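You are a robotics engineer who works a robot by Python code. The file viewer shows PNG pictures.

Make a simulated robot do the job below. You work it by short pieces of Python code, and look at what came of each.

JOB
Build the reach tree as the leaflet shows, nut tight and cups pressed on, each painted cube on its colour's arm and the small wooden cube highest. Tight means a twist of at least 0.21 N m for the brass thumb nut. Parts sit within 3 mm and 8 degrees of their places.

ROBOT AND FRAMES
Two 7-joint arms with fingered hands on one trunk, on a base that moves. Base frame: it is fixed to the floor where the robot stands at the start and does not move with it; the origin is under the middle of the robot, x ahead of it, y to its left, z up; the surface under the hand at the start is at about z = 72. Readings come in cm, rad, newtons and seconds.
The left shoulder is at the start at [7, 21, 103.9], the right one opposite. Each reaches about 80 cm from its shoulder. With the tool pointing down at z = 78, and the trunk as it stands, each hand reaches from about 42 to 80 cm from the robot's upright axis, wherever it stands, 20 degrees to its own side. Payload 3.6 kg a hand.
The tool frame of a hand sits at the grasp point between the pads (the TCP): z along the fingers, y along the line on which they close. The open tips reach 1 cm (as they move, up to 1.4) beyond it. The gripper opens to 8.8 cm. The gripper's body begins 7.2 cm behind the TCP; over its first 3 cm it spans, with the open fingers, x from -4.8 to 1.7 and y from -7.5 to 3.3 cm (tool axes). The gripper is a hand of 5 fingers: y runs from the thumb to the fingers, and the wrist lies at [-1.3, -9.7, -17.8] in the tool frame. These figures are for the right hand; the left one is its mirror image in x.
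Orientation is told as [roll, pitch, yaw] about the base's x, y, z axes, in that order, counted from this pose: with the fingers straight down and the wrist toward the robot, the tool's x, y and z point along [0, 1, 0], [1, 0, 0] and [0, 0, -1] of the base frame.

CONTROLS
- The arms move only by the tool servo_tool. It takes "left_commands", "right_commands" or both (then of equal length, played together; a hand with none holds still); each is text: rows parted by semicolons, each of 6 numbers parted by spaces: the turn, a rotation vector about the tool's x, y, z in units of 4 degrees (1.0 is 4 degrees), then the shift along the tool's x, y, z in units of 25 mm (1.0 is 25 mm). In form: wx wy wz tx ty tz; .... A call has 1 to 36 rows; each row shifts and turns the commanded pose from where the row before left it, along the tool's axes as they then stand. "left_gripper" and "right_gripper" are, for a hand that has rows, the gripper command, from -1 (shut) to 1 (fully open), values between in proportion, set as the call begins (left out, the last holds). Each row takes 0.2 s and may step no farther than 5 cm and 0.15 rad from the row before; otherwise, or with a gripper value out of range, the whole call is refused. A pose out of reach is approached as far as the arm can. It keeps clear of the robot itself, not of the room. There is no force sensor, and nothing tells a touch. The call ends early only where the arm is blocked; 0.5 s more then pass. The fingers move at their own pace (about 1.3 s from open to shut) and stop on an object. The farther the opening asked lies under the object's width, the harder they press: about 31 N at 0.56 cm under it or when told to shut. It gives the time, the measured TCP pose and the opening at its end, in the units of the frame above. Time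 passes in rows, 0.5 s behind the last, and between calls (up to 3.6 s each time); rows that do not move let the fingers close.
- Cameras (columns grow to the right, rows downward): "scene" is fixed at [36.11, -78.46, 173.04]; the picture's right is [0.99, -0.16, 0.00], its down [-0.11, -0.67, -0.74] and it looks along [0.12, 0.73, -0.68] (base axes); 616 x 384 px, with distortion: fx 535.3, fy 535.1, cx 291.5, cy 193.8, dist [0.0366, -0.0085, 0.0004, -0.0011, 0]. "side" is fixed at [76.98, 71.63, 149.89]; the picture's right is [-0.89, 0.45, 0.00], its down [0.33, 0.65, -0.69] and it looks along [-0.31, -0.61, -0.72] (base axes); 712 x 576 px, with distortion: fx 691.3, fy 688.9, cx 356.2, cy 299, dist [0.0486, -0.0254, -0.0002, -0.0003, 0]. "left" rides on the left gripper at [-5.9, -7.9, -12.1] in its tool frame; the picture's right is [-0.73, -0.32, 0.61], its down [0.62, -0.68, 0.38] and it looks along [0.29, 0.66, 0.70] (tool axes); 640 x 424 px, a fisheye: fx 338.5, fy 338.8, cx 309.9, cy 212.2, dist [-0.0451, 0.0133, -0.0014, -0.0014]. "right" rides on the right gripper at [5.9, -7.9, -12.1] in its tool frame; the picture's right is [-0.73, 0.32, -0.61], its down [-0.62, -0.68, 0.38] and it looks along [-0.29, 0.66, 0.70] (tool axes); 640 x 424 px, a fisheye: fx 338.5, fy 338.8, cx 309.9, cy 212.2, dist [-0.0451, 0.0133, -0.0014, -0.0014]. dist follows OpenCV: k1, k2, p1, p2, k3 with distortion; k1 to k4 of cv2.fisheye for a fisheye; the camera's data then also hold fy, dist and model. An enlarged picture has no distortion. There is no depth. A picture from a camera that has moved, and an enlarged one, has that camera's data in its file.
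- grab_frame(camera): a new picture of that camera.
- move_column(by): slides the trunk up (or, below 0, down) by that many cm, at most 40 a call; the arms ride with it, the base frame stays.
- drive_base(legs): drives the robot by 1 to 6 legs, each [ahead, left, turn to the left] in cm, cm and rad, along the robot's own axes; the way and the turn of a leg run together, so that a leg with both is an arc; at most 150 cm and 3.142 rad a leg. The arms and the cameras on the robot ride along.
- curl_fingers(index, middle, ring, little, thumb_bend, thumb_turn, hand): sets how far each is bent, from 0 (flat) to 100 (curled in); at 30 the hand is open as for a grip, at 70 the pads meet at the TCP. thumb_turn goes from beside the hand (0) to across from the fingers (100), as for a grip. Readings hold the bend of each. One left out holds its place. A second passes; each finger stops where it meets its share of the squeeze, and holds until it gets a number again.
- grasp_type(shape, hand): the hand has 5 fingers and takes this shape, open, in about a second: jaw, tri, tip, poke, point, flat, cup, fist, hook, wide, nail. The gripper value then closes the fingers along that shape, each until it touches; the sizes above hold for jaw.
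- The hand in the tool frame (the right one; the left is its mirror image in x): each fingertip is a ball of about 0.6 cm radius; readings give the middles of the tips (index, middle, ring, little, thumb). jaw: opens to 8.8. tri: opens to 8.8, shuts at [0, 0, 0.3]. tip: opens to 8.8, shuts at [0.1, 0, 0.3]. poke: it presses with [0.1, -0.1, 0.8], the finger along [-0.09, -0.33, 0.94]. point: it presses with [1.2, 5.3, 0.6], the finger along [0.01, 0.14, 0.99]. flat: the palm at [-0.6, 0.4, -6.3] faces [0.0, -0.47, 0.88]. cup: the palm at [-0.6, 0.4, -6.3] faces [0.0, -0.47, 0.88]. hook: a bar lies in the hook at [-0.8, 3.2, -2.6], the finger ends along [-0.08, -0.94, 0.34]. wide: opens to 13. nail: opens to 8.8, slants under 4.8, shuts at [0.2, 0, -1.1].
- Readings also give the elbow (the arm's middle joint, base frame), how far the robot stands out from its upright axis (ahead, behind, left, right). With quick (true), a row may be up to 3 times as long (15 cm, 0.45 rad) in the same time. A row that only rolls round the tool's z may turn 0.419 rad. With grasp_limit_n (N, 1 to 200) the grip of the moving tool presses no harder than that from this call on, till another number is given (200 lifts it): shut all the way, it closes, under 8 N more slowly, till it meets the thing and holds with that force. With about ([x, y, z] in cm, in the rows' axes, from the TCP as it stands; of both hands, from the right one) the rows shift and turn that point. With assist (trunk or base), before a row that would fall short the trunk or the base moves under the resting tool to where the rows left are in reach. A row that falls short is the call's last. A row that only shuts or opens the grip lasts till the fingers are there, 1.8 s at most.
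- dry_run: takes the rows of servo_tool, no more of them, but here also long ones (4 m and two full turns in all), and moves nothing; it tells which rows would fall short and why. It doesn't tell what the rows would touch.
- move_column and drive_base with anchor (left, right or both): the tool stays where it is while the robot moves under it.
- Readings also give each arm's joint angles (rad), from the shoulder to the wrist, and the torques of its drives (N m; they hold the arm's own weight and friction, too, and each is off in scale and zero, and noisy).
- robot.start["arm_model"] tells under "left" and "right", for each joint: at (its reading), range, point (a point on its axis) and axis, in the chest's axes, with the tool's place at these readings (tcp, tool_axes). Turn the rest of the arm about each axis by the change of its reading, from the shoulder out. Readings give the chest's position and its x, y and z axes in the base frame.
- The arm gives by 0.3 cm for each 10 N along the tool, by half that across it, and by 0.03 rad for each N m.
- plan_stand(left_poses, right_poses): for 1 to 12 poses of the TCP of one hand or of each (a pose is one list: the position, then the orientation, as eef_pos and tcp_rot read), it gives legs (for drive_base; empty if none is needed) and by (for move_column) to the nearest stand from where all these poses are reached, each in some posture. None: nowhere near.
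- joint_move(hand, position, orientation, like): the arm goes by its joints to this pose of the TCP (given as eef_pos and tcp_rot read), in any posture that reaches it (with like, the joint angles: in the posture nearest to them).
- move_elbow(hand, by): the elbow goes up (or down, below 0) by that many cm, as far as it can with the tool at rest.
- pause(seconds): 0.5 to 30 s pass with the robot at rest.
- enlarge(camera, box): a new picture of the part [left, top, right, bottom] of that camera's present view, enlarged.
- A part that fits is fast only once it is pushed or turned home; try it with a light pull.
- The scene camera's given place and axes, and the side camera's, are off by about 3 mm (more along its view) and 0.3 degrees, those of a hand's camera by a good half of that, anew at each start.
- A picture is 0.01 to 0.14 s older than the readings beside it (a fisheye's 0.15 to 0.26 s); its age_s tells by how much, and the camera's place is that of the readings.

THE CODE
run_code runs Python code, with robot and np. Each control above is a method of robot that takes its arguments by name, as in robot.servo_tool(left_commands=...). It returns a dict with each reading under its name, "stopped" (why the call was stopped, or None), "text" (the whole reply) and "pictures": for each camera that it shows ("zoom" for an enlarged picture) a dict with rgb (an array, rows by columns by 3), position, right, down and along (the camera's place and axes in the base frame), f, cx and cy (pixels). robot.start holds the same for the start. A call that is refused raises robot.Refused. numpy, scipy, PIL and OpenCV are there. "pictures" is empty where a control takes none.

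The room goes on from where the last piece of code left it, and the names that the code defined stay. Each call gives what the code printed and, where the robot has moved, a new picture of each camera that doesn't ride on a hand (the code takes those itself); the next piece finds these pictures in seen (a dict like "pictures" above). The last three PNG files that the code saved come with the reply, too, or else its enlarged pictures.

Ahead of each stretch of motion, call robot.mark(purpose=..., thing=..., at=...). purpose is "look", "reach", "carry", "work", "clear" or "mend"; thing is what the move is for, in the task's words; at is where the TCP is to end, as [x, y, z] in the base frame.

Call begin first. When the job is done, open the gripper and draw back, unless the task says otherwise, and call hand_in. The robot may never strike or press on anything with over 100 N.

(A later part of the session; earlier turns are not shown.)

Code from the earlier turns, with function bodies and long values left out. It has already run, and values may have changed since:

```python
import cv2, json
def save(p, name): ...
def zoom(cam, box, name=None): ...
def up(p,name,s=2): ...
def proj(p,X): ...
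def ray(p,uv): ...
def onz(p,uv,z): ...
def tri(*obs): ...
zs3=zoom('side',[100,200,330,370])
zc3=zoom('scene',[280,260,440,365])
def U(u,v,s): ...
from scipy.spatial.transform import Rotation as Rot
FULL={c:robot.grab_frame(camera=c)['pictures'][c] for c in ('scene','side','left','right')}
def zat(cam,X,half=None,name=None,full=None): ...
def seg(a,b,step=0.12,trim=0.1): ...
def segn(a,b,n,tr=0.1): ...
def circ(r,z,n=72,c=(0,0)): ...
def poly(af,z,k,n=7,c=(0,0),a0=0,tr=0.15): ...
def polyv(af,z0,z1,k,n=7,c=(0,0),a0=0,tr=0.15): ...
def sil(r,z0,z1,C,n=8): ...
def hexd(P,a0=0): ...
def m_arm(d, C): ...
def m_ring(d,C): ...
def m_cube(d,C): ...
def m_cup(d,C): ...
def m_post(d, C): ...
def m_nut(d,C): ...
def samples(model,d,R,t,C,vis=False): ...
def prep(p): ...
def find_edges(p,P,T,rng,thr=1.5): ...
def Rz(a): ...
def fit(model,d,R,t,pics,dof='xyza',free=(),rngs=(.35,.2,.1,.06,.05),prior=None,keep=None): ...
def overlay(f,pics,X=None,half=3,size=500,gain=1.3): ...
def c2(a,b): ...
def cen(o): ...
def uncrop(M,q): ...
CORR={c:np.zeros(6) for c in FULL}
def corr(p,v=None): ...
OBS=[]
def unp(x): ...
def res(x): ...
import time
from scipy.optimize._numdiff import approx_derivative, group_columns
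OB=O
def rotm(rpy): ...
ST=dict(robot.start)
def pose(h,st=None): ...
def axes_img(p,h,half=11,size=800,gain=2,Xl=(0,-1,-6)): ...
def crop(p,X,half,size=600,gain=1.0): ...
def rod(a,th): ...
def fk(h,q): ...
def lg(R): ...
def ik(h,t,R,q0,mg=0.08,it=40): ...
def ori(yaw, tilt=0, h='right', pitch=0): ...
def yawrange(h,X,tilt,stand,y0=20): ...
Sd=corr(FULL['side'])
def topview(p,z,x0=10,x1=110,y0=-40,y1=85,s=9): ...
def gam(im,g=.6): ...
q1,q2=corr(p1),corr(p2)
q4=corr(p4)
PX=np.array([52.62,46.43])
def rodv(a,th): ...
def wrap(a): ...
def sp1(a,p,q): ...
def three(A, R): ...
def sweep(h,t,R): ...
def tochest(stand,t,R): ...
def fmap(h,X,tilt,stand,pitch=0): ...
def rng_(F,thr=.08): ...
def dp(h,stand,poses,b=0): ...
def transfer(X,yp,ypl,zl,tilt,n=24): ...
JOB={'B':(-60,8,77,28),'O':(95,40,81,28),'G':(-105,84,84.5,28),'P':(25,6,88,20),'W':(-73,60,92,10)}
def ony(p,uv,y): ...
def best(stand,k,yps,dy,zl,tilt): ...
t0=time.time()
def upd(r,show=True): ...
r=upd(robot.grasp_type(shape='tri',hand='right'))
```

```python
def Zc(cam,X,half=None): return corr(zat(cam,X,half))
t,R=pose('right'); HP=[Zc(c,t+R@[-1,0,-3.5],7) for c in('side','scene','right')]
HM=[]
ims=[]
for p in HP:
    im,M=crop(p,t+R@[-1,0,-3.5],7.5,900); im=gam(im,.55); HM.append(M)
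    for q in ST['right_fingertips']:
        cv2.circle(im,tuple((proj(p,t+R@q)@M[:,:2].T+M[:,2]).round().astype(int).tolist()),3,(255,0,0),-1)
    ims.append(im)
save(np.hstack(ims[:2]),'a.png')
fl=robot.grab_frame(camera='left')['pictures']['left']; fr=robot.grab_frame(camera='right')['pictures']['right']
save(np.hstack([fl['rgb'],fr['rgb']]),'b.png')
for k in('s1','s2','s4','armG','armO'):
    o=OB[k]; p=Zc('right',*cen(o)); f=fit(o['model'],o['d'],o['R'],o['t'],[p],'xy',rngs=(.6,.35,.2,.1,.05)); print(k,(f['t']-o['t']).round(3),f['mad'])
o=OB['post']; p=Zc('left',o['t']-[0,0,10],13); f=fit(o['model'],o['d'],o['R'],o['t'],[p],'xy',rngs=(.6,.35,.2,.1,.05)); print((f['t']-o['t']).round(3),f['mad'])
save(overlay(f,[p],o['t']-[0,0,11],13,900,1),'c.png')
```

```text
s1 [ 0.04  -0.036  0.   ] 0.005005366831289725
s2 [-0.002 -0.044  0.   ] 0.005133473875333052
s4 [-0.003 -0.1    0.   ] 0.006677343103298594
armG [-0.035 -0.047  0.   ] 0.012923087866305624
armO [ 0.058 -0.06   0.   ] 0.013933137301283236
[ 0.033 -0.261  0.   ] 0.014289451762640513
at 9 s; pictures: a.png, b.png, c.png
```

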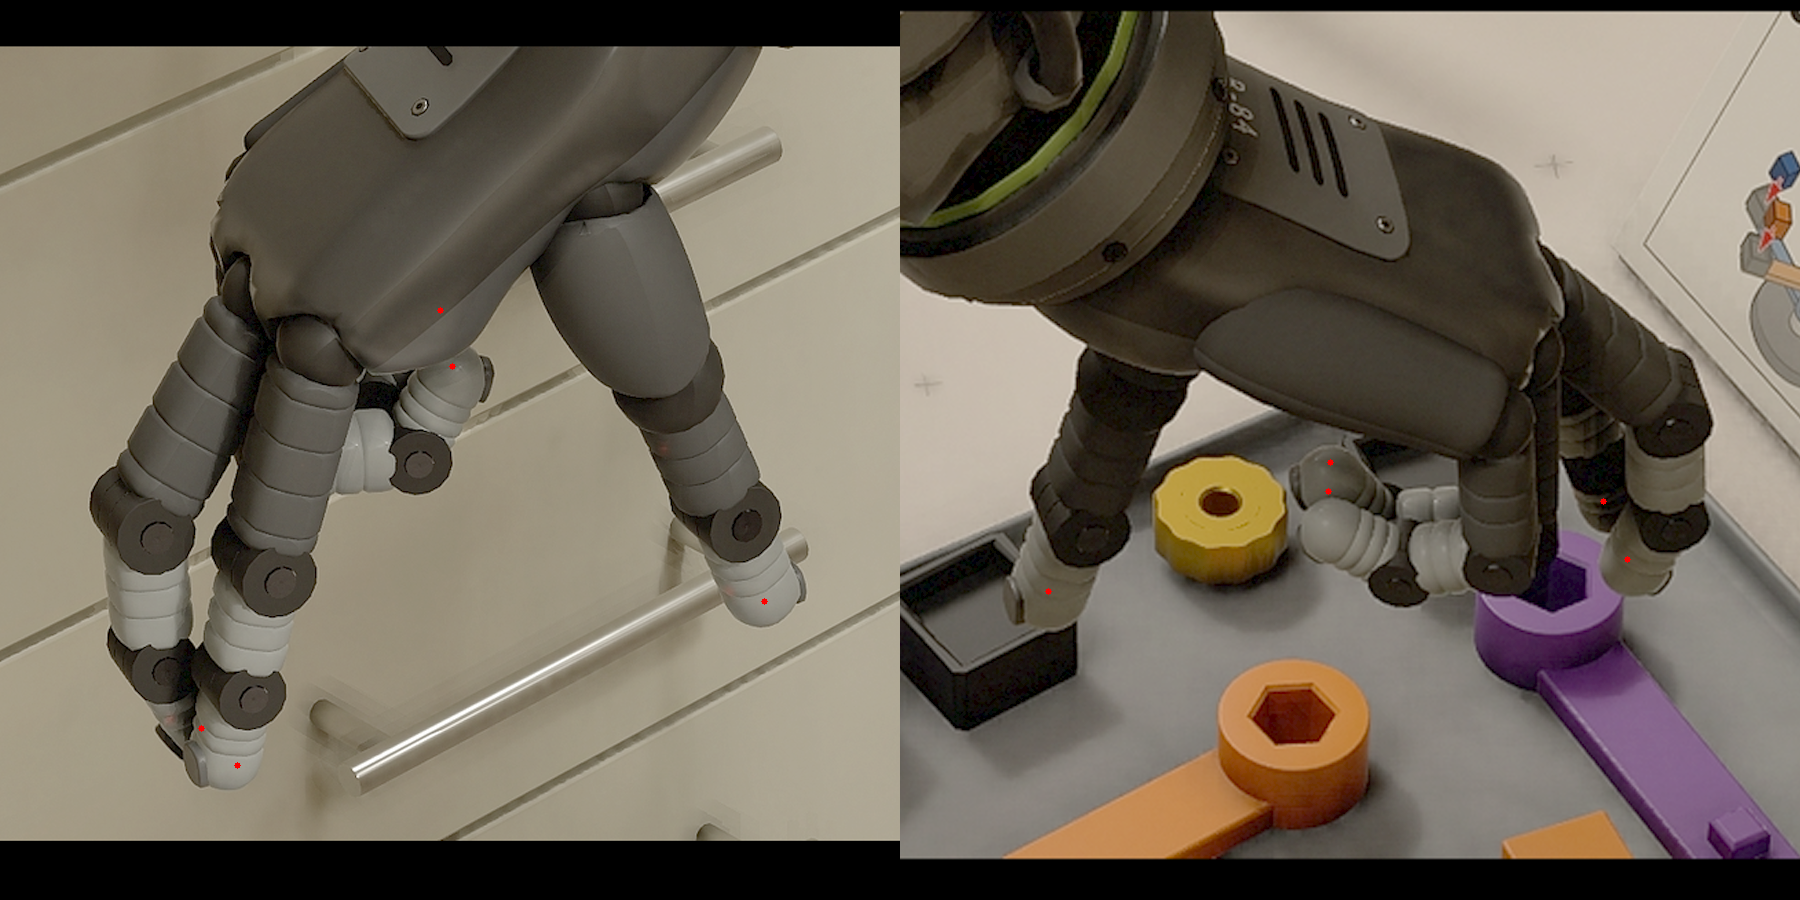

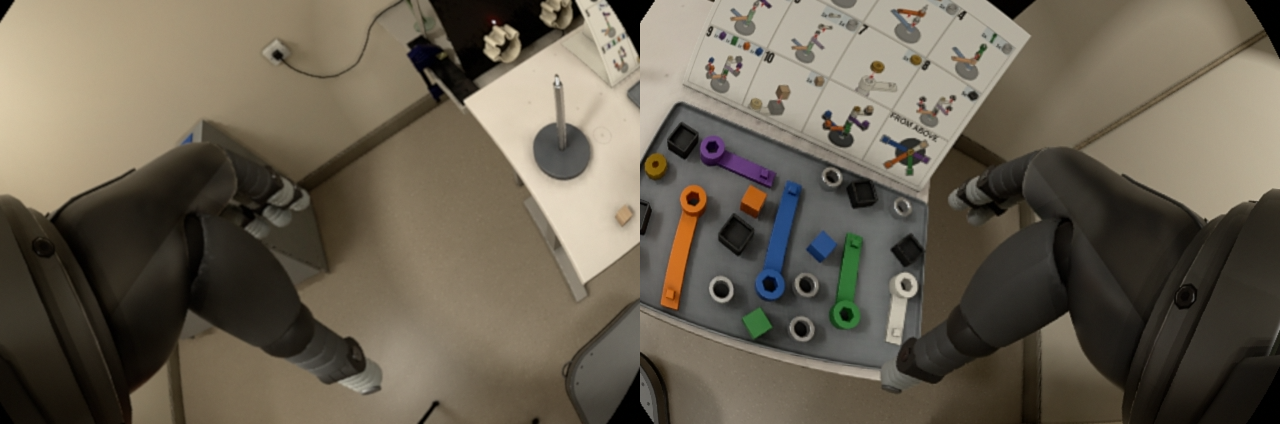

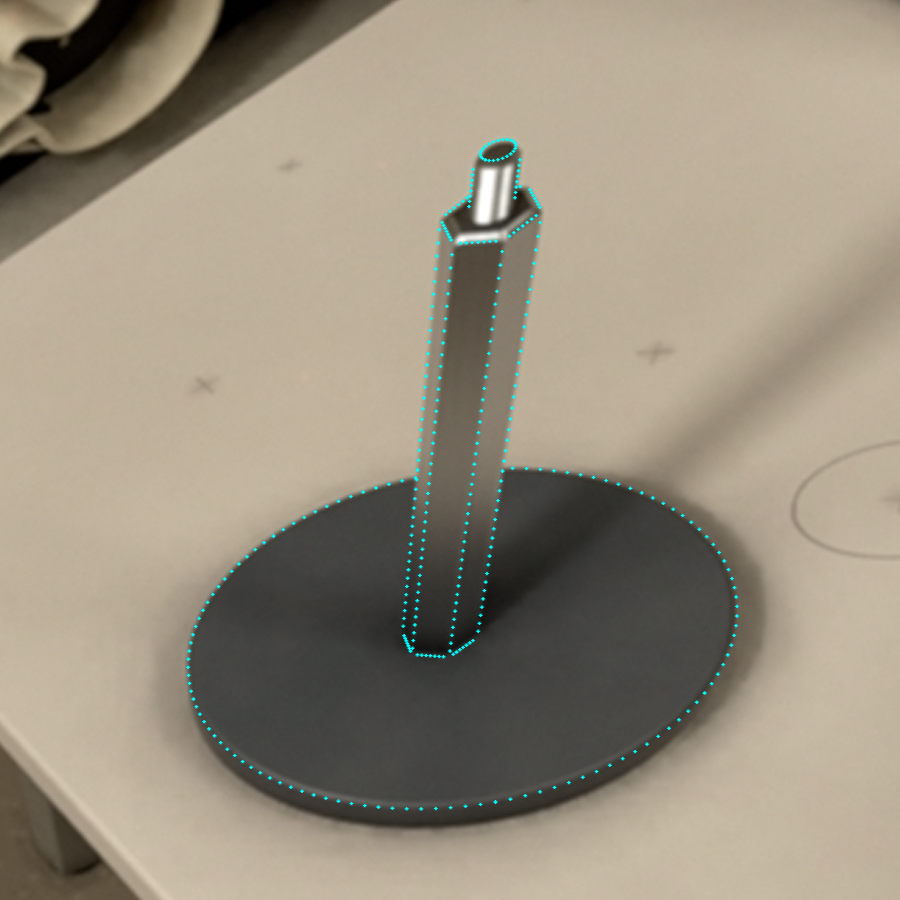

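```python
def ontool(i,q,x):
    p=HP[i];d=R.T@ray(p,uncrop(HM[i],q));o=R.T@(p['position']-t);return (o+d*(x-o[0])/d[0]).round(2)
for n,i,q,x in[('iDIP',0,(254,698),1.45),('iPIP',0,(283,580),1.7),('iMCP',0,(315,350),1.1),('mDIP',0,(165,670),0.05),('mPIP',0,(155,537),.1),('mMCP',0,(245,290),-.7),
  ('mDIP',1,(1677-900,528),-1.4),('mPIP',1,(1678-900,428),-1.45),('rDIP',0,(421,464),-1.5),('lPIP',1,(593,575),-4.4),('lDIP',1,(502,583),-4.1),('lMCP',1,(610,425),-4),('tIP',0,(746,525),.7),('tIP',1,(193,537),-.65),('tMCP',0,(668,385),0),('tCMC',0,(608,200),0),('palm',0,(380,372),1.7),('palm2',0,(450,355),1.6),('palm3',0,(530,265),1.4)]:
    print(n,ontool(i,q,x))
X,e=tri((HP[0],uncrop(HM[0],(421,107))),(HP[1],uncrop(HM[1],(1385-900,224))));print(R.T@(X-t),e)
# tray rim
print(onz(corr(FULL['side']),[(411,323),(292,434),(103,283),(228,207)],73.2).round(1))
print(onz(corr(FULL['scene']),[(245,239),(431,315),(335,368)],73.2).round(1))
print(tri((corr(dict(zs3,cam='side')),U(15,505,1.8)),(corr(dict(zc3,cam='scene')),U(1128,400,2))))
```

```text
iDIP [ 1.45  4.61 -1.45]
iPIP [ 1.7   3.91 -3.56]
iMCP [ 1.1   2.7  -6.99]
mDIP [ 0.05  5.65 -1.48]
mPIP [ 0.1   5.47 -3.91]
mMCP [-0.7   3.18 -7.27]
mDIP [-1.4   5.63 -1.15]
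mPIP [-1.45  5.49 -3.59]
rDIP [-1.5   0.37 -3.08]
lPIP [-4.4   1.72 -3.67]
lDIP [-4.1   0.28 -3.42]
lMCP [-4.    1.97 -6.65]
tIP [ 0.7  -4.51 -1.81]
tIP [-0.65 -4.29 -1.79]
tMCP [ 0.   -3.57 -4.28]
tCMC [ 0.   -2.81 -7.73]
palm [ 1.7   1.86 -6.7 ]
palm2 [ 1.6   0.65 -6.65]
palm3 [ 1.4  -0.9  -7.72]
[-1.57921254 -0.00992814 -9.17108836] [0.3385109810277864, 0.3385109810277946]
[[ 39.   14.8  73.2]
 [ 62.3  24.4  73.2]
 [ 77.6 -14.3  73.2]
 [ 53.9 -23.4  73.2]]
[[ 39.2  14.9  73.2]
 [ 77.8 -14.6  73.2]
 [ 54.  -23.8  73.2]]
(array([ 77.59271839, -14.43489156,  73.19605028]), [0.06045402256057596, 0.06045402256056447])
at 9 s; pictures: none, as the robot has not moved
```

```python
def yaw_of(R): return float(np.degrees(np.arctan2(R[1,0],R[0,0])))
def hand_spheres(op,shape='tri'):
    a=op/2+.6;k=(5-a)/4.4
    ch=[([(1.1,2.6,-6.9),(1.0,3.9-1.1*k,-3.5),(.8,a-.3+1.2*k,-1.35),(.7,a,.25)],.66),
        ([(-.7,3.2,-7),(-.7,5.5-1.6*k,-3.6),(-.7,a+.65+.6*k,-1.2),(-.7,a,.25)],.66),
        ([(0,-2.8,-7.7),(0,-3.55+1.5*k,-4.3),(0,-a+.55-.9*k,-1.7),(0,-a,.2)],.68),
        ([(-2.4,2.9,-6.8),(-2.4,2.4,-3.1),(-2.2,.4,-3.1),(-2.1,-.55,-4.4)],.68),([(-4,2,-6.6),(-3.75,1.7,-3.65),(-3.45,.3,-3.4),(-3.15,-.8,-4.8)],.66)]
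    S=[]
    for c,r in ch:
        c=np.array(c,float)
        for i in range(3):
            for s in np.linspace(0,1,5): S.append([*(c[i]+(c[i+1]-c[i])*s),.6 if(i==2 and s==1) else r])
    for x in(-3.7,-2,-.5,.7):
        for y,z in((1.8,-7.3),(.3,-7.6),(-1.5,-8.8),(-3.2,-10.2)): S.append([x,y,z,1.05])
    S+=[[-1.3,-5.2,-11.9,4],[-1.3,-9.7,-17.8,5],[5.9,-8.3,-12.6,1.9]]
    return np.array(S)
def sbox(P,c,h):
    q=abs(P-c)-h;return np.linalg.norm(np.maximum(q,0),axis=-1)+np.minimum(q.max(-1),0)
def scyl(P,r,z0,z1):
    q=np.stack([np.hypot(P[...,0],P[...,1])-r,abs(P[...,2]-(z0+z1)/2)-(z1-z0)/2],-1);return np.linalg.norm(np.maximum(q,0),axis=-1)+np.minimum(q.max(-1),0)
def sdf(o,X,bar_only=False):
    P=(X-o['t'])@o['R'];m=o['model']
    if m is m_ring: return scyl(P,1.45,0,1.8)
    if m is m_nut: return scyl(P,1.6,0,1.3)
    if m is m_cube: return sbox(P,[0,0,1.25],[1.25]*3)
    if m is m_cup: return sbox(P,[0,0,.95],[1.7,1.7,.95])
    if m is m_post: return np.minimum(np.minimum(scyl(P,.92,-21,-2),scyl(P,.4,-3,0)),scyl(P,6.5,-22.5,-20.8))
    L=o['d']['L'];b=np.minimum(sbox(P,[(L+1.4+1.2)/2,0,.4],[(L+.2)/2,1.1,.4]),sbox(P,[L,0,1.1],[.5,.5,.4]))
    return b if bar_only else np.minimum(b,scyl(P,1.7,0,2))
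TRAY=dict(c=np.array([58.3,0.35,0]),R=Rz(21.8))
def sdf_rim(X):
    P=(X-TRAY['c'])@TRAY['R'];d=abs(np.maximum(abs(P[...,0])-13.0,abs(P[...,1])-21.1))-.3
    return np.hypot(np.maximum(d,0),np.maximum(P[...,2]-73.3,0))
def sdf_leaf(X):
    a=np.array([65.7,26.5,72]);u=np.array([79.9,-11.9,72])-a;L=np.linalg.norm(u);u/=L;v=np.array([79.3,31.9,98.7])-a;v-=u*(u@v);H=np.linalg.norm(v);v/=H
    P=(X-a)@np.c_[u,v,np.cross(u,v)];return sbox(P,[L/2,H/2,0],[L/2,H/2,.2])
def clear(t,R,op,skip=(),h='right',top=3):
    S=hand_spheres(op).copy()
    if h=='left':S[:,0]*=-1
    X=S[:,:3]@R.T+t;out={}
    for k,o in OB.items():
        if k in skip:
            if o['model'] is m_arm: out[k+'bar']=(sdf(o,X,True)-S[:,3]).min()
        else: out[k]=(sdf(o,X)-S[:,3]).min()
    out['rim']=(sdf_rim(X)-S[:,3]).min();out['leaf']=(sdf_leaf(X)-S[:,3]).min()
    return [(k,round(float(v),2)) for k,v in sorted(out.items(),key=lambda a:a[1])[:top]]
G0=np.array([0,0,.3])
def gpose(k,yaw,tilt,hz,pitch=0,h='right'):
    R=ori(yaw,tilt,h,pitch);return OB[k]['t']+[0,0,hz]-R@G0,R
for k in('s1','s2','s3','s4','s5'):
    print(k,[(y,clear(*gpose(k,y,28 if k<'s4' else 10,1.15),4.0,[k],top=1)[0]) for y in range(-30,91,15)])
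print('armB',[(y,clear(*gpose('armB',y,28,1.25),4.4,['armB'],top=3)) for y in(-50,-40,-30,-20)])
t_,R_=gpose('s2',50,28,1.15);o=OB['post']
for tl in(20,24,28,32):
    R_=ori(50,tl);print(tl,clear(np.r_[PX,75]-R_@G0,R_,2.9,top=1), np.sort((scyl(hand_spheres(2.9)[:,:3]@R_.T-R_@G0,.92,2,20)-hand_spheres(2.9)[:,3]))[:3].round(2))
```

```text
s1 [(-30, ('cubeG', -0.32)), (-15, ('cubeG', -0.36)), (0, ('cubeG', -0.36)), (15, ('cubeG', -0.15)), (30, ('armB', 0.14)), (45, ('armB', 0.14)), (60, ('armB', 0.21)), (75, ('c3', 0.42)), (90, ('c3', 0.26))]
s2 [(-30, ('armB', 0.01)), (-15, ('armG', 0.14)), (0, ('armG', 0.14)), (15, ('cubeB', -0.39)), (30, ('cubeB', -0.48)), (45, ('cubeB', -0.4)), (60, ('cubeB', -0.15)), (75, ('cubeB', -0.31)), (90, ('cubeB', -0.36))]
s3 [(-30, ('armG', -0.12)), (-15, ('armG', -0.3)), (0, ('rim', -0.08)), (15, ('rim', -0.16)), (30, ('s2', -0.17)), (45, ('s2', -0.45)), (60, ('s2', -0.17)), (75, ('armB', 0.24)), (90, ('armB', -0.12))]
s4 [(-30, ('rim', -0.03)), (-15, ('rim', -0.1)), (0, ('rim', -0.24)), (15, ('rim', -0.34)), (30, ('rim', -0.34)), (45, ('rim', -0.34)), (60, ('rim', -0.34)), (75, ('rim', -0.21)), (90, ('c4', 0.13))]
s5 [(-30, ('rim', 0.17)), (-15, ('rim', -0.05)), (0, ('rim', -0.1)), (15, ('rim', -0.26)), (30, ('rim', -0.34)), (45, ('rim', -0.34)), (60, ('rim', -0.24)), (75, ('rim', 0.06)), (90, ('rim', 0.48))]
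armB [(-50, [('s2', -0.68), ('cubeG', 0.2), ('s3', 0.52)]), (-40, [('s2', -0.85), ('s3', 0.48), ('armBbar', 0.77)]), (-30, [('s2', -0.85), ('cubeG', 0.42), ('s3', 0.44)]), (-20, [('s2', -0.62), ('cubeG', 0.04), ('armBbar', 0.29)])]
20 [('post', 0.1)] [0.1  0.62 0.62]
24 [('post', 0.44)] [0.62 0.67 0.67]
28 [('post', 0.4)] [0.72 0.72 0.77]
32 [('post', 0.35)] [0.79 0.79 0.82]
at 9 s; pictures: none, as the robot has not moved
```

```python
for y in range(-30,11,5): print(y,clear(*gpose('s2',y,24,1.2),3.8,['s2']))
CMD={h:pose(h) for h in('left','right')}
def slerp(Ra,Rb,s): return Ra@Rot.from_rotvec(lg(Ra.T@Rb)*s).as_matrix()
def plan(start,wps,v=3.6,w=0.125,acc=1.3,blend=0.45):
    """wps: (t,R[,vmax]); corners rounded; returns poses per row"""
    W=[(np.array(start[0],float),start[1],v)]+[(np.array(q[0],float),q[1],q[2] if len(q)>2 else v) for q in wps]
    def mix(a,b,s): return (a[0]+(b[0]-a[0])*s,slerp(a[1],b[1],s),a[2]+(b[2]-a[2])*s)
    def ln(a,b): return max(np.linalg.norm(a[0]-b[0]),np.linalg.norm(lg(a[1].T@b[1]))/w*v,1e-6)
    D=[];cur=W[0]
    for i in range(1,len(W)):
        a=(W[i-1][0],W[i-1][1],W[i][2]);b=W[i];cur=(cur[0],cur[1],b[2])
        if i<len(W)-1:
            c=W[i+1];r=blend*min(ln(a,b),ln(b,c));p=mix(b,a,r/ln(a,b));q=mix(b,c,r/ln(b,c));q=(q[0],q[1],c[2])
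            D+=[mix(cur,p,s) for s in np.linspace(0,1,40,endpoint=False)]
            D+=[mix(mix(p,b,s),mix(b,q,s),s) for s in np.linspace(0,1,20,endpoint=False)];cur=q
        else: D+=[mix(cur,b,s) for s in np.linspace(0,1,41)]
    ds=np.array([ln(D[i],D[i+1]) for i in range(len(D)-1)]);vm=np.array([d[2] for d in D]);vm[0]=min(vm[0],.25);vm[-1]=min(vm[-1],.2)
    for i in range(len(ds)): vm[i+1]=min(vm[i+1],np.sqrt(vm[i]**2+2*acc*ds[i]))
    for i in range(len(ds))[::-1]: vm[i]=min(vm[i],np.sqrt(vm[i+1]**2+2*acc*ds[i]))
    T=np.r_[0,np.cumsum(2*ds/(vm[1:]+vm[:-1]))];n=max(1,int(np.ceil(T[-1]-1e-6)));out=[]
    for x in np.interp(np.arange(1,n+1)*T[-1]/n,T,np.arange(len(D))):
        i=min(int(x),len(D)-2);out.append(mix(D[i],D[i+1],x-i)[:2])
    return out
def torows(start,P):
    rows=[];t,R=start
    for t2,R2 in P:
        rows.append(' '.join(f'{x:.4f}' for x in np.r_[np.degrees(lg(R.T@R2))/4,R.T@(t2-t)/2.5]));t,R=t2,R2
    return rows
def dry(h,wps,start=None,**k):
    P=plan(CMD[h],wps,**k)
    if len(P)>36: P=[P[int(round(i))] for i in np.linspace(0,len(P)-1,36)]
    r=robot.dry_run(**{h+'_commands':';'.join(torows(CMD[h],P))});print(len(P),'rows:',r['text']);return r
def status(h):
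    t,R=pose(h);print(h,'t=%.1f'%ST['clock'],t,'err',(t-CMD[h][0]).round(2),np.degrees(lg(R@CMD[h][1].T)).round(2),'open',ST[h+'_opening'],'q',ST[h+'_joint angles'],'chest z',ST['chest position'][2])
def gv(op): return float(np.clip(op/4.4-1,-1,1))
def run(h,P,op=None,quiet=False,**kw):
    n=int(np.ceil(len(P)/36));ch=np.array_split(np.arange(len(P)),n)
    for c in ch:
        Q=[P[i] for i in c];a={h+'_commands':';'.join(torows(CMD[h],Q))}
        if op is not None: a[h+'_gripper']=gv(op);op=None
        r=upd(robot.servo_tool(**a,**kw));CMD[h]=Q[-1]
        if r['stopped']:
            print(r['text']);CMD[h]=pose(h);raise RuntimeError('stopped')
    if not quiet: status(h)
    return r
def go(h,wps,op=None,lim=None,quiet=False,**k):
    return run(h,plan(CMD[h],wps,**k),op,quiet,**({} if lim is None else dict(grasp_limit_n=lim)))
def grip(h,op,lim=None,n=1):
    r=run(h,[CMD[h]]*n,op,**({} if lim is None else dict(grasp_limit_n=lim)));print('  tips',ST[h+'_fingertips'],ST[h+'_bend']);return r
def mark(p,th,at): robot.mark(purpose=p,thing=th,at=[round(float(x),2) for x in at])
UP=np.array([0,0,1.])
tg,Rg=gpose('s2',-12,24,1.2); Rp=ori(25,24)
r=dry('right',[(tg+5*UP,Rg),(tg,Rg),(tg+8*UP,Rg),(np.r_[PX,98.5]-[0,6,0],Rp),(np.r_[PX,96.5],Rp),(np.r_[PX,75.2],Rp)]);print(r.keys())
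```

```text
-30 [('armB', 0.08), ('armG', 0.57), ('cubeB', 0.92)]
-25 [('armB', 0.25), ('armG', 0.54), ('cubeB', 0.77)]
-20 [('armB', 0.44), ('armG', 0.52), ('cubeB', 0.65)]
-15 [('armG', 0.52), ('cubeB', 0.55), ('armB', 0.64)]
-10 [('cubeB', 0.45), ('armG', 0.52), ('armB', 0.85)]
-5 [('cubeB', 0.42), ('armG', 0.52), ('s3', 0.86)]
0 [('cubeB', 0.45), ('armG', 0.52), ('s3', 0.74)]
5 [('cubeB', 0.24), ('armG', 0.52), ('s3', 0.66)]
10 [('cubeB', -0.09), ('armG', 0.52), ('s3', 0.61)]
33 rows: every row is in reach
right fingertips at the last pose, as now bent (base frame): [[56.9, 49.2, 75.5], [57.5, 48.1, 74.9], [53.8, 42.9, 78.6], [54.1, 41.8, 78.5], [48.2, 44.4, 75.3]]
dict_keys(['stopped', 'text', 'every row is in reach', 'right fingertips at the last pose, as now bent (base frame)', 'pictures'])
at 9 s; pictures: scene, side
```

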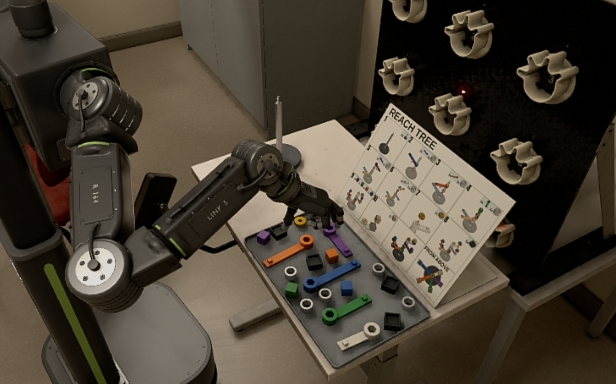

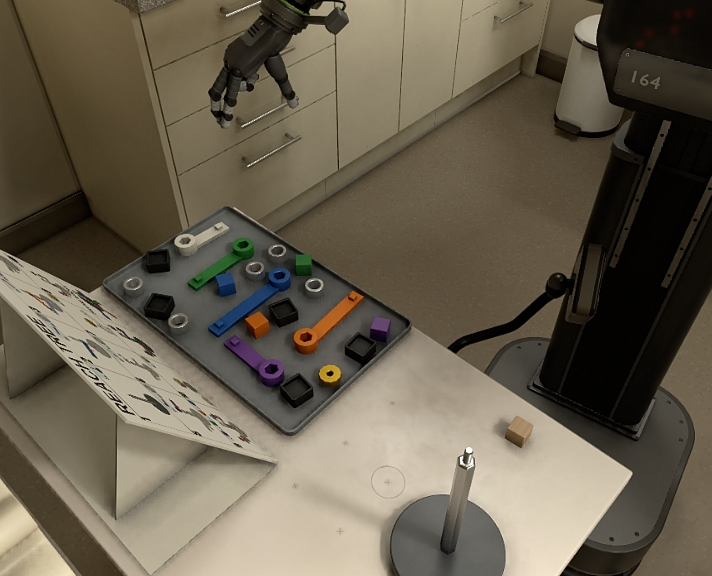

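```python
tg,Rg=gpose('s2',-14,24,1.2)
mark('reach','first spacer',tg)
go('right',[(tg+8*UP,Rg),(tg+3.2*UP,Rg,2)],op=3.8)
print(ST['right_fingertips'],ST['right_bend'],ST['right_elbow'])
def views(X,half=4,cams=('right','side','scene','left'),size=450,f=None,name='a.png',tips=True):
    ps=[];ims=[]
    for c in cams:
        full=robot.grab_frame(camera=c)['pictures'][c];H,W=full['rgb'].shape[:2];uv=proj(full,X)
        if not(0<uv[0]<W and 0<uv[1]<H): continue
        p=corr(zat(c,X,half,full=full));p['st']=dict(ST);ps.append(p)
    if name: show(ps,X,half,size,f,name,tips)
    return ps
def show(ps,X,half=4,size=450,fs=None,name='a.png',tips=True):
    ims=[]
    for p in ps:
        im,M=crop(p,X,half,size);im=gam(im,.65)
        def px(q): return proj(p,q)@M[:,:2].T+M[:,2]
        if tips:
            for h in('right','left'):
                t,R=pose(h,p.get('st'))
                for q in px(np.array(p.get('st',ST)[h+'_fingertips'])@R.T+t):
                    if abs(q).max()<3000: cv2.circle(im,(int(q[0]),int(q[1])),2,(255,0,0),-1)
        for g,col in zip(fs or [],[(0,255,255),(255,255,0),(255,0,255),(0,255,0)]*6):
            P,T,ok=samples(g['model'],g['d'],g['R'],g['t'],p['position'],True)
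            for q in px(P[ok]):
                if abs(q).max()<3000: cv2.circle(im,(int(q[0]*16),int(q[1]*16)),14,col,-1,cv2.LINE_AA,4)
        ims.append(im)
    if len(ims)==4 and size>500: save(np.vstack([np.hstack(ims[:2]),np.hstack(ims[2:])]),name)
    else: save(np.hstack(ims),name)
ps=views(OB['s2']['t']+[0,0,2.5],6,size=600,f=[OB['s2'],OB['armB'],OB['s3']])
fr=robot.grab_frame(camera='right')['pictures']['right'];save(fr,'b.png')
```

```text
right t=13.9 [55.68 -5.94 77.12] err [ 0.08  0.02 -0.03] [-0.01 -0.06  0.19] open 3.82 q [1.082, 1.618, -2.119, 1.773, -0.552, -0.396, 2.932] chest z 119.82
[[0.85, 2.51, 0.29], [-0.78, 2.5, 0.28], [-2.18, -0.63, -4.57], [-2.95, -0.78, -5.19], [-0.01, -2.45, 0.1]] [53.0, 53.0, 95.0, 96.0, 52.0, 100.0] [32.51, -20.93, 118.21]
at 14 s; pictures: scene, side, a.png, b.png
```

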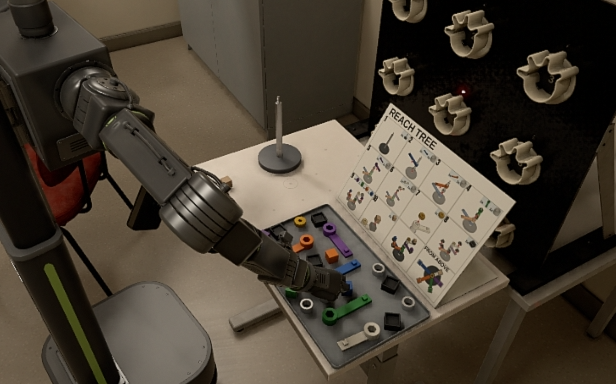

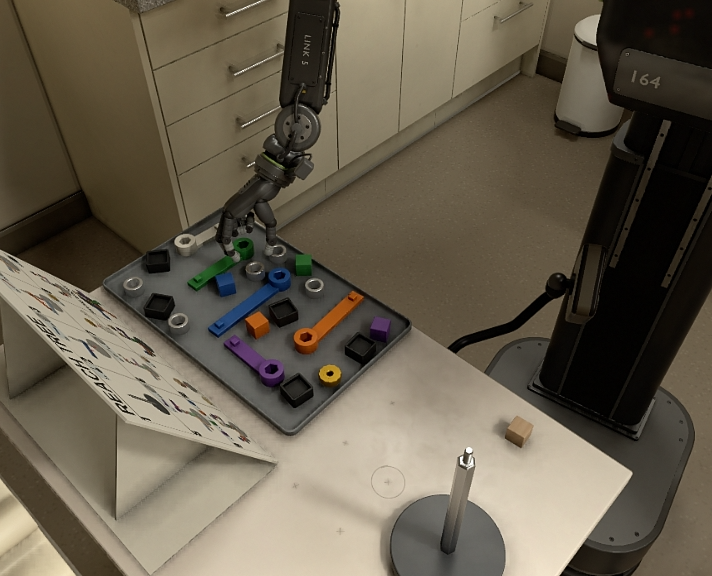

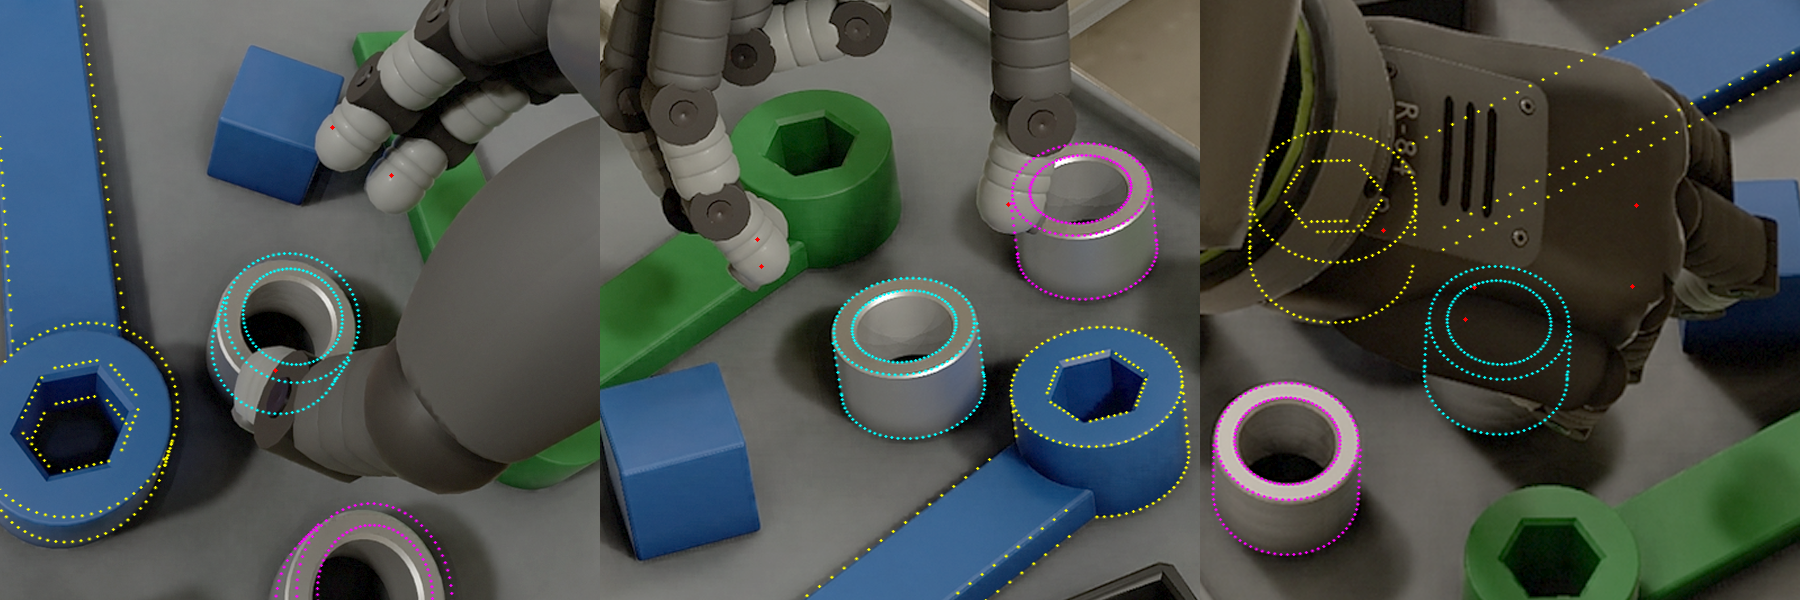

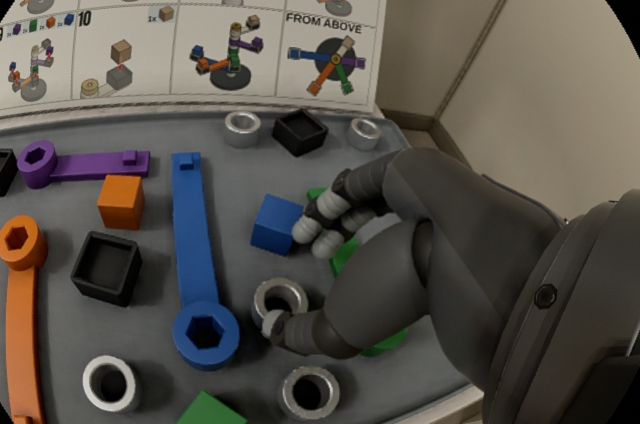

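```python
OBI={k:dict(o) for k,o in OB.items()}   # first places
def addobs(cam,ks,showit='a.png'):
    ims=[];full=robot.grab_frame(camera=cam)['pictures'][cam]
    for k in ks:
        o=OBI[k];X,h=cen(o);p=corr(zat(cam,X,h,full=full))
        f=fit(o['model'],o['d'],o['R'],o['t'],[p],'xyz' if o['model'] in(m_ring,m_nut) else 'xyza' if k!='post' else 'xyrp',rngs=(.45,.3,.15,.08,.05))
        print(k,(f['t']-o['t']).round(2),round(f['mad'],3),end=' | ');ims.append(overlay(f,[p],X,h,300,1))
        if f['mad']<.025: OBS.append((k,f['M'][0],f['mad']))
    print()
    if showit: save(np.hstack(ims),showit)
def ba():
    global OBI
    keys=list(OBI);cams=list(CORR)
    def unp(x):
        C={c:x[6*i:6*i+6]*[1,1,1,.01,.01,.01] for i,c in enumerate(cams)};y=x[24:];O={}
        for i,k in enumerate(keys):
            o=OBI[k];v=y[3*i:3*i+3];dz={'post':y[-2],'cubeW':y[-3]}.get(k,y[-1]);d=dict(o['d'])
            if k=='post': d['hb']+=y[-4]
            O[k]=dict(model=o['model'],d=d,R=Rz(v[2]*10)@o['R'],t=o['t']+[v[0],v[1],dz])
        return C,O
    def res(x):
        C,O=unp(x);out=[]
        for k,(p,ok,e,n,w,sc),mad in OBS:
            o=O[k];q=corr(p,C[p['cam']]);ww=1 if p['cam'] in('side','scene') else min(1.5,25/np.linalg.norm(q['position']-o['t']))
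            out.append(((proj(q,samples(o['model'],o['d'],o['R'],o['t'],q['position'])[ok])-e)*n).sum(1)/sc*w*ww*(1.5 if k=='post' else 1))
        pr=[x[6*i:6*i+6]/(np.array([.25,.25,.4,.4,.4,.4])*(1 if c in('scene','side') else .55))*0.02 for i,c in enumerate(cams)]
        return np.concatenate(out+pr+[x[24:]*.001])
    x=np.zeros(24+3*len(keys)+4);x[:24]=np.concatenate([CORR[c]/[1,1,1,.01,.01,.01] for c in cams])
    N=len(res(x));Sp=np.zeros((N,len(x)),bool);r0=0
    for k,m,_ in OBS:
        n=len(m[2]);i=cams.index(m[0]['cam']);j=keys.index(k);Sp[r0:r0+n,6*i:6*i+6]=1;Sp[r0:r0+n,24+3*j:27+3*j]=1;Sp[r0:r0+n,-4:]=1;r0+=n
    Sp[r0:]=np.eye(len(x));from scipy.sparse import csr_matrix;Sp=csr_matrix(Sp.astype(int));grp=group_columns(Sp)
    for it in range(10):
        r=res(x)
        if it%4==0: J=approx_derivative(res,x,sparsity=(Sp,grp),method='2-point').toarray()
        w=np.ones(N);w[:r0]=1/np.sqrt(1+(r[:r0]/(0.15 if it<3 else .03))**2);x-=np.linalg.lstsq(J*w[:,None],r*w,rcond=None)[0]
    C,O=unp(x);print('mad',np.median(abs(res(x)[:r0])))
    for c in C: CORR[c]=C[c];print(c,C[c][:3].round(2),np.degrees(C[c][3:]).round(2))
    for k in O:
        if np.allclose(OB[k]['t'],OBI[k]['t']): OB[k]=dict(O[k])
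    OBI=O
    for k in('s2','nut','cubeW','post'): print(k,O[k]['t'].round(2),end=' ')
    print(yaw_of(O['post']['R']),O['post']['d']['hb'])
addobs('right',['s1','s3','armB','c3','cubeO','s4','armP'],'a.png')
addobs('left',['post','cubeW'],None)
addobs('scene',['cubeW'],None)
ba()
ps=[corr(p) for p in ps]; show(ps[:2],OB['s2']['t']+[0,0,2.5],6,800,[OB['s2'],OB['armB'],OB['s3']],'b.png')
```

```text
s1 [-0.09  0.1  -0.1 ] 0.004 | s3 [-0.14  0.13 -0.01] 0.006 | armB [-0.12  0.09 -0.07] 0.009 | c3 [-0.06  0.11 -0.14] 0.005 | cubeO [-0.12  0.03 -0.02] 0.005 | s4 [-0.25  0.    0.06] 0.005 | armP [-0.06  0.05 -0.05] 0.012 | 
post [-0.04 -0.19  0.  ] 0.013 | cubeW [-0.21  0.03  0.53] 0.006 | 
cubeW [ 0.02 -0.02  0.06] 0.012 | 
mad 0.009888276101487039
scene [ 0.91  0.35 -0.2 ] [ 0.3  -0.25  0.01]
side [-0.25  0.07 -0.42] [-0.12 -0.07 -0.13]
left [-0.06 -0.    0.4 ] [ 0.04 -0.13 -0.12]
right [ 0.08 -0.33  0.25] [-0.17 -0.18 -0.13]
s2 [56.   -5.8  72.32] nut [54.34 18.48 72.32] cubeW [36.29 37.43 71.92] post [52.88 46.47 94.36] 30.400135459215328 20.786976034080748
at 14 s; pictures: b.png
```

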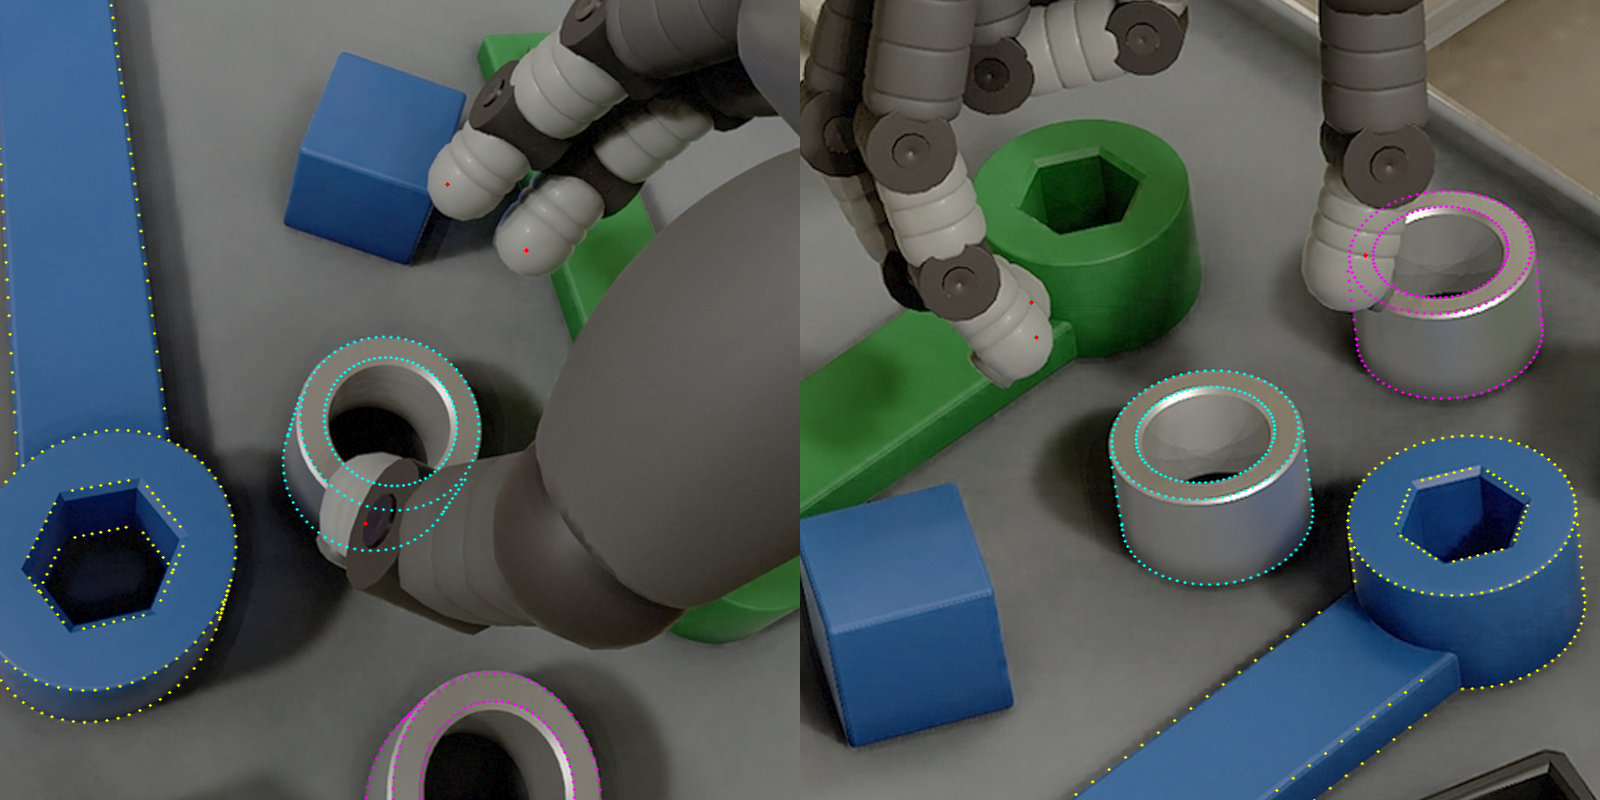

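```python
def m_ball(d,C):
    v=C/np.linalg.norm(C);a=np.cross(v,[0,0,1.]);a/=np.linalg.norm(a);b=np.cross(v,a);th=np.arange(48)*np.pi/24
    P=d['r']*(np.cos(th)[:,None]*a+np.sin(th)[:,None]*b);T=-np.sin(th)[:,None]*a+np.cos(th)[:,None]*b
    ax=np.array(d['ax'],float);ax/=np.linalg.norm(ax)
    return [(P,T)],lambda Q:np.broadcast_to(((Q[:,0]@ax)<-0.1)[:,None],Q.shape[:2])
BALL=[]  # (picture, world point by reading, pixel)
def addball(p,st,loc,ax,q=None,M=None):
    t,R=pose('right',st);X=t+R@np.array(loc,float)
    X0=X if q is None else p['position']+ray(p,uncrop(M,q))*np.linalg.norm(X-p['position'])
    f=fit(m_ball,dict(r=.6,ax=ax),R,X0,[p],'xyz',free=('r',) if p['cam']!='right' else (),rngs=(.15,.1,.06))
    BALL.append((p,X,proj(p,f['t'])));print(p['cam'],loc,round(float(f['d']['r']),2),round(f['mad'],3),f['n']);return overlay(f,[p],f['t'],1.5,300,1.2)
Xc=OB['s2']['t']+[0,0,2.5];M0=crop(ps[0],Xc,6,800)[1];M1=crop(ps[1],Xc,6,800)[1];st=ps[0]['st']
ims=[addball(ps[0],st,(.72,2.5,.28),(0,-.6,.8),(466,182),M0),addball(ps[0],st,(-.72,2.5,.28),(0,-.7,.7),(534,238),M0),
 addball(ps[1],st,(.72,2.5,.28),(0,-.6,.8),(212,345),M1),addball(ps[1],st,(0,-2.47,.15),(0,.1,1),(547,266),M1)]
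save(np.hstack(ims),'a.png')
for i,q in((0,(233,760)),(0,(764,597)),(1,(1635-900,563)),(1,(1050-900,597))): pass
st1=dict(ST,right_eef_pos=[51.21,-8.17,99.42],right_tcp_rot=[-0.002,0,-0.001])
ims=[addball(HP[0],st1,(.72,4.95,.2),(0,.1,1),(233,760),HM[0]),addball(HP[0],st1,(0,-4.98,.11),(0,-.3,1),(764,597),HM[0]),addball(HP[1],st1,(-.7,4.98,.22),(0,-.4,1),(735,563),HM[1]),addball(HP[1],st1,(0,-4.98,.11),(0,-.3,1),(150,597),HM[1])]
save(np.hstack(ims),'b.png')
from scipy.sparse import csr_matrix
def ba():
    global OBI
    keys=list(OBI);cams=list(CORR);pk=lambda p:tuple(p.get('raw',p)['position'].round(2))
    nu=sorted({pk(m[0]) for _,m,_ in OBS if m[0]['cam'] in('left','right')});n0=24+6*len(nu);SC=np.array([1,1,1,.01,.01,.01])
    def unp(x):
        C={c:x[6*i:6*i+6]*SC for i,c in enumerate(cams)};y=x[n0:];O={}
        for i,k in enumerate(keys):
            o=OBI[k];v=y[3*i:3*i+3];dz={'post':y[-2],'cubeW':y[-3]}.get(k,y[-1]);d=dict(o['d'])
            if k=='post': d['hb']+=y[-4]
            O[k]=dict(model=o['model'],d=d,R=Rz(v[2]*10)@o['R'],t=o['t']+[v[0],v[1],dz])
        return C,O
    def res(x):
        C,O=unp(x);out=[]
        for k,(p,ok,e,n,w,sc),mad in OBS:
            o=O[k];v=C[p['cam']]
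            if p['cam'] in('left','right'): j=24+6*nu.index(pk(p));v=v+x[j:j+6]*SC
            q=corr(p,v)
            out.append(((proj(q,samples(o['model'],o['d'],o['R'],o['t'],q['position'])[ok])-e)*n).sum(1)/sc*w)
        for p,X,uv in BALL:
            q=corr(p,C[p['cam']]);d=X-q['position'];u=ray(q,uv);d=d-u*(d@u);out.append(np.array([d@q['right'],d@q['down']])/.09)
        pr=[x[6*i:6*i+6]/(np.array([.25,.25,.4,.4,.4,.4])*(1 if c in('scene','side') else .55)) for i,c in enumerate(cams)]
        return np.concatenate(out+pr+[x[24:n0]/np.tile([.05,.05,.05,.12,.12,.12],len(nu)),x[n0:]*.05])
    x=np.zeros(n0+3*len(keys)+4);x[:24]=np.concatenate([CORR[c]/SC for c in cams])
    N=len(res(x));Sp=np.zeros((N,len(x)),bool);r0=0;W0=np.ones(N)
    for k,m,_ in OBS:
        n=len(m[2]);i=cams.index(m[0]['cam']);j=keys.index(k);Sp[r0:r0+n,6*i:6*i+6]=1;Sp[r0:r0+n,n0+3*j:n0+3+3*j]=1;Sp[r0:r0+n,-4:]=1
        if m[0]['cam'] in('left','right'): j=24+6*nu.index(pk(m[0]));Sp[r0:r0+n,j:j+6]=1
        W0[r0:r0+n]=np.sqrt((12 if k=='post' else 3)/n)/.02;r0+=n
    Sp[r0:N-len(x),:24]=1;Sp[N-len(x):]=np.eye(len(x));Sp=csr_matrix(Sp.astype(int));grp=group_columns(Sp)
    for it in range(10):
        r=res(x)
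        if it%5==0: J=approx_derivative(res,x,sparsity=(Sp,grp),method='2-point').toarray()
        w=W0.copy();w[:r0]/=np.sqrt(1+(r[:r0]/(0.15 if it<3 else .03))**2);x-=np.linalg.lstsq(J*w[:,None],r*w,rcond=None)[0]
    C,O=unp(x);r=res(x);print('mad',np.median(abs(r[:r0])),'balls',(r[r0:N-len(x)]*.09).round(2));print('poses',x[24:n0].reshape(-1,6).round(2).tolist())
    for c in C: CORR[c]=C[c];print(c,C[c][:3].round(2),np.degrees(C[c][3:]).round(2))
    for k in O:
        if np.allclose(OB[k]['t'],OBI[k]['t']): OB[k]=dict(O[k])
    OBI=O
    for k in('s2','nut','cubeW','post'): print(k,O[k]['t'].round(2),end=' ')
    print(yaw_of(O['post']['R']),O['post']['d']['hb'])
ba()
ps=[corr(p) for p in ps]; show(ps[:2],OB['s2']['t']+[0,0,2.5],6,800,[OB['s2'],OB['armB'],OB['s3']],'c.png')
```

```text
right (0.72, 2.5, 0.28) 0.6 0.004 [26]
right (-0.72, 2.5, 0.28) 0.6 0.006 [26]
side (0.72, 2.5, 0.28) 0.66 0.006 [24]
side (0, -2.47, 0.15) 0.68 0.004 [26]
side (0.72, 4.95, 0.2) 0.51 0.005 [26]
side (0, -4.98, 0.11) 0.67 0.003 [26]
scene (-0.7, 4.98, 0.22) 0.64 0.011 [26]
scene (0, -4.98, 0.11) 0.6 0.01 [25]
mad 0.013023557762422458 balls [-0.02 -0.08 -0.02 -0.07  0.07  0.05 -0.07  0.01  0.02 -0.02  0.    0.04
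 -0.12  0.03 -0.01  0.02]
poses [[-0.02, -0.0, 0.04, -0.03, -0.09, -0.06], [0.01, 0.02, -0.02, 0.03, 0.04, 0.04], [-0.03, 0.02, -0.01, -0.08, -0.01, 0.08], [0.03, 0.01, 0.0, -0.01, -0.03, -0.09]]
scene [ 0.23  0.13 -0.14] [ 0.23 -0.1   0.04]
side [-0.04  0.   -0.34] [-0.11  0.01 -0.07]
left [-0.09  0.16  0.24] [ 0.01 -0.11 -0.04]
right [-0.09 -0.1  -0.03] [-0.08 -0.1  -0.02]
s2 [55.62 -5.69 72.39] nut [54.04 18.59 72.39] cubeW [36.01 37.51 71.96] post [52.61 46.52 94.39] 30.27135103475768 20.782183389763823
at 14 s; pictures: a.png, b.png, c.png
```

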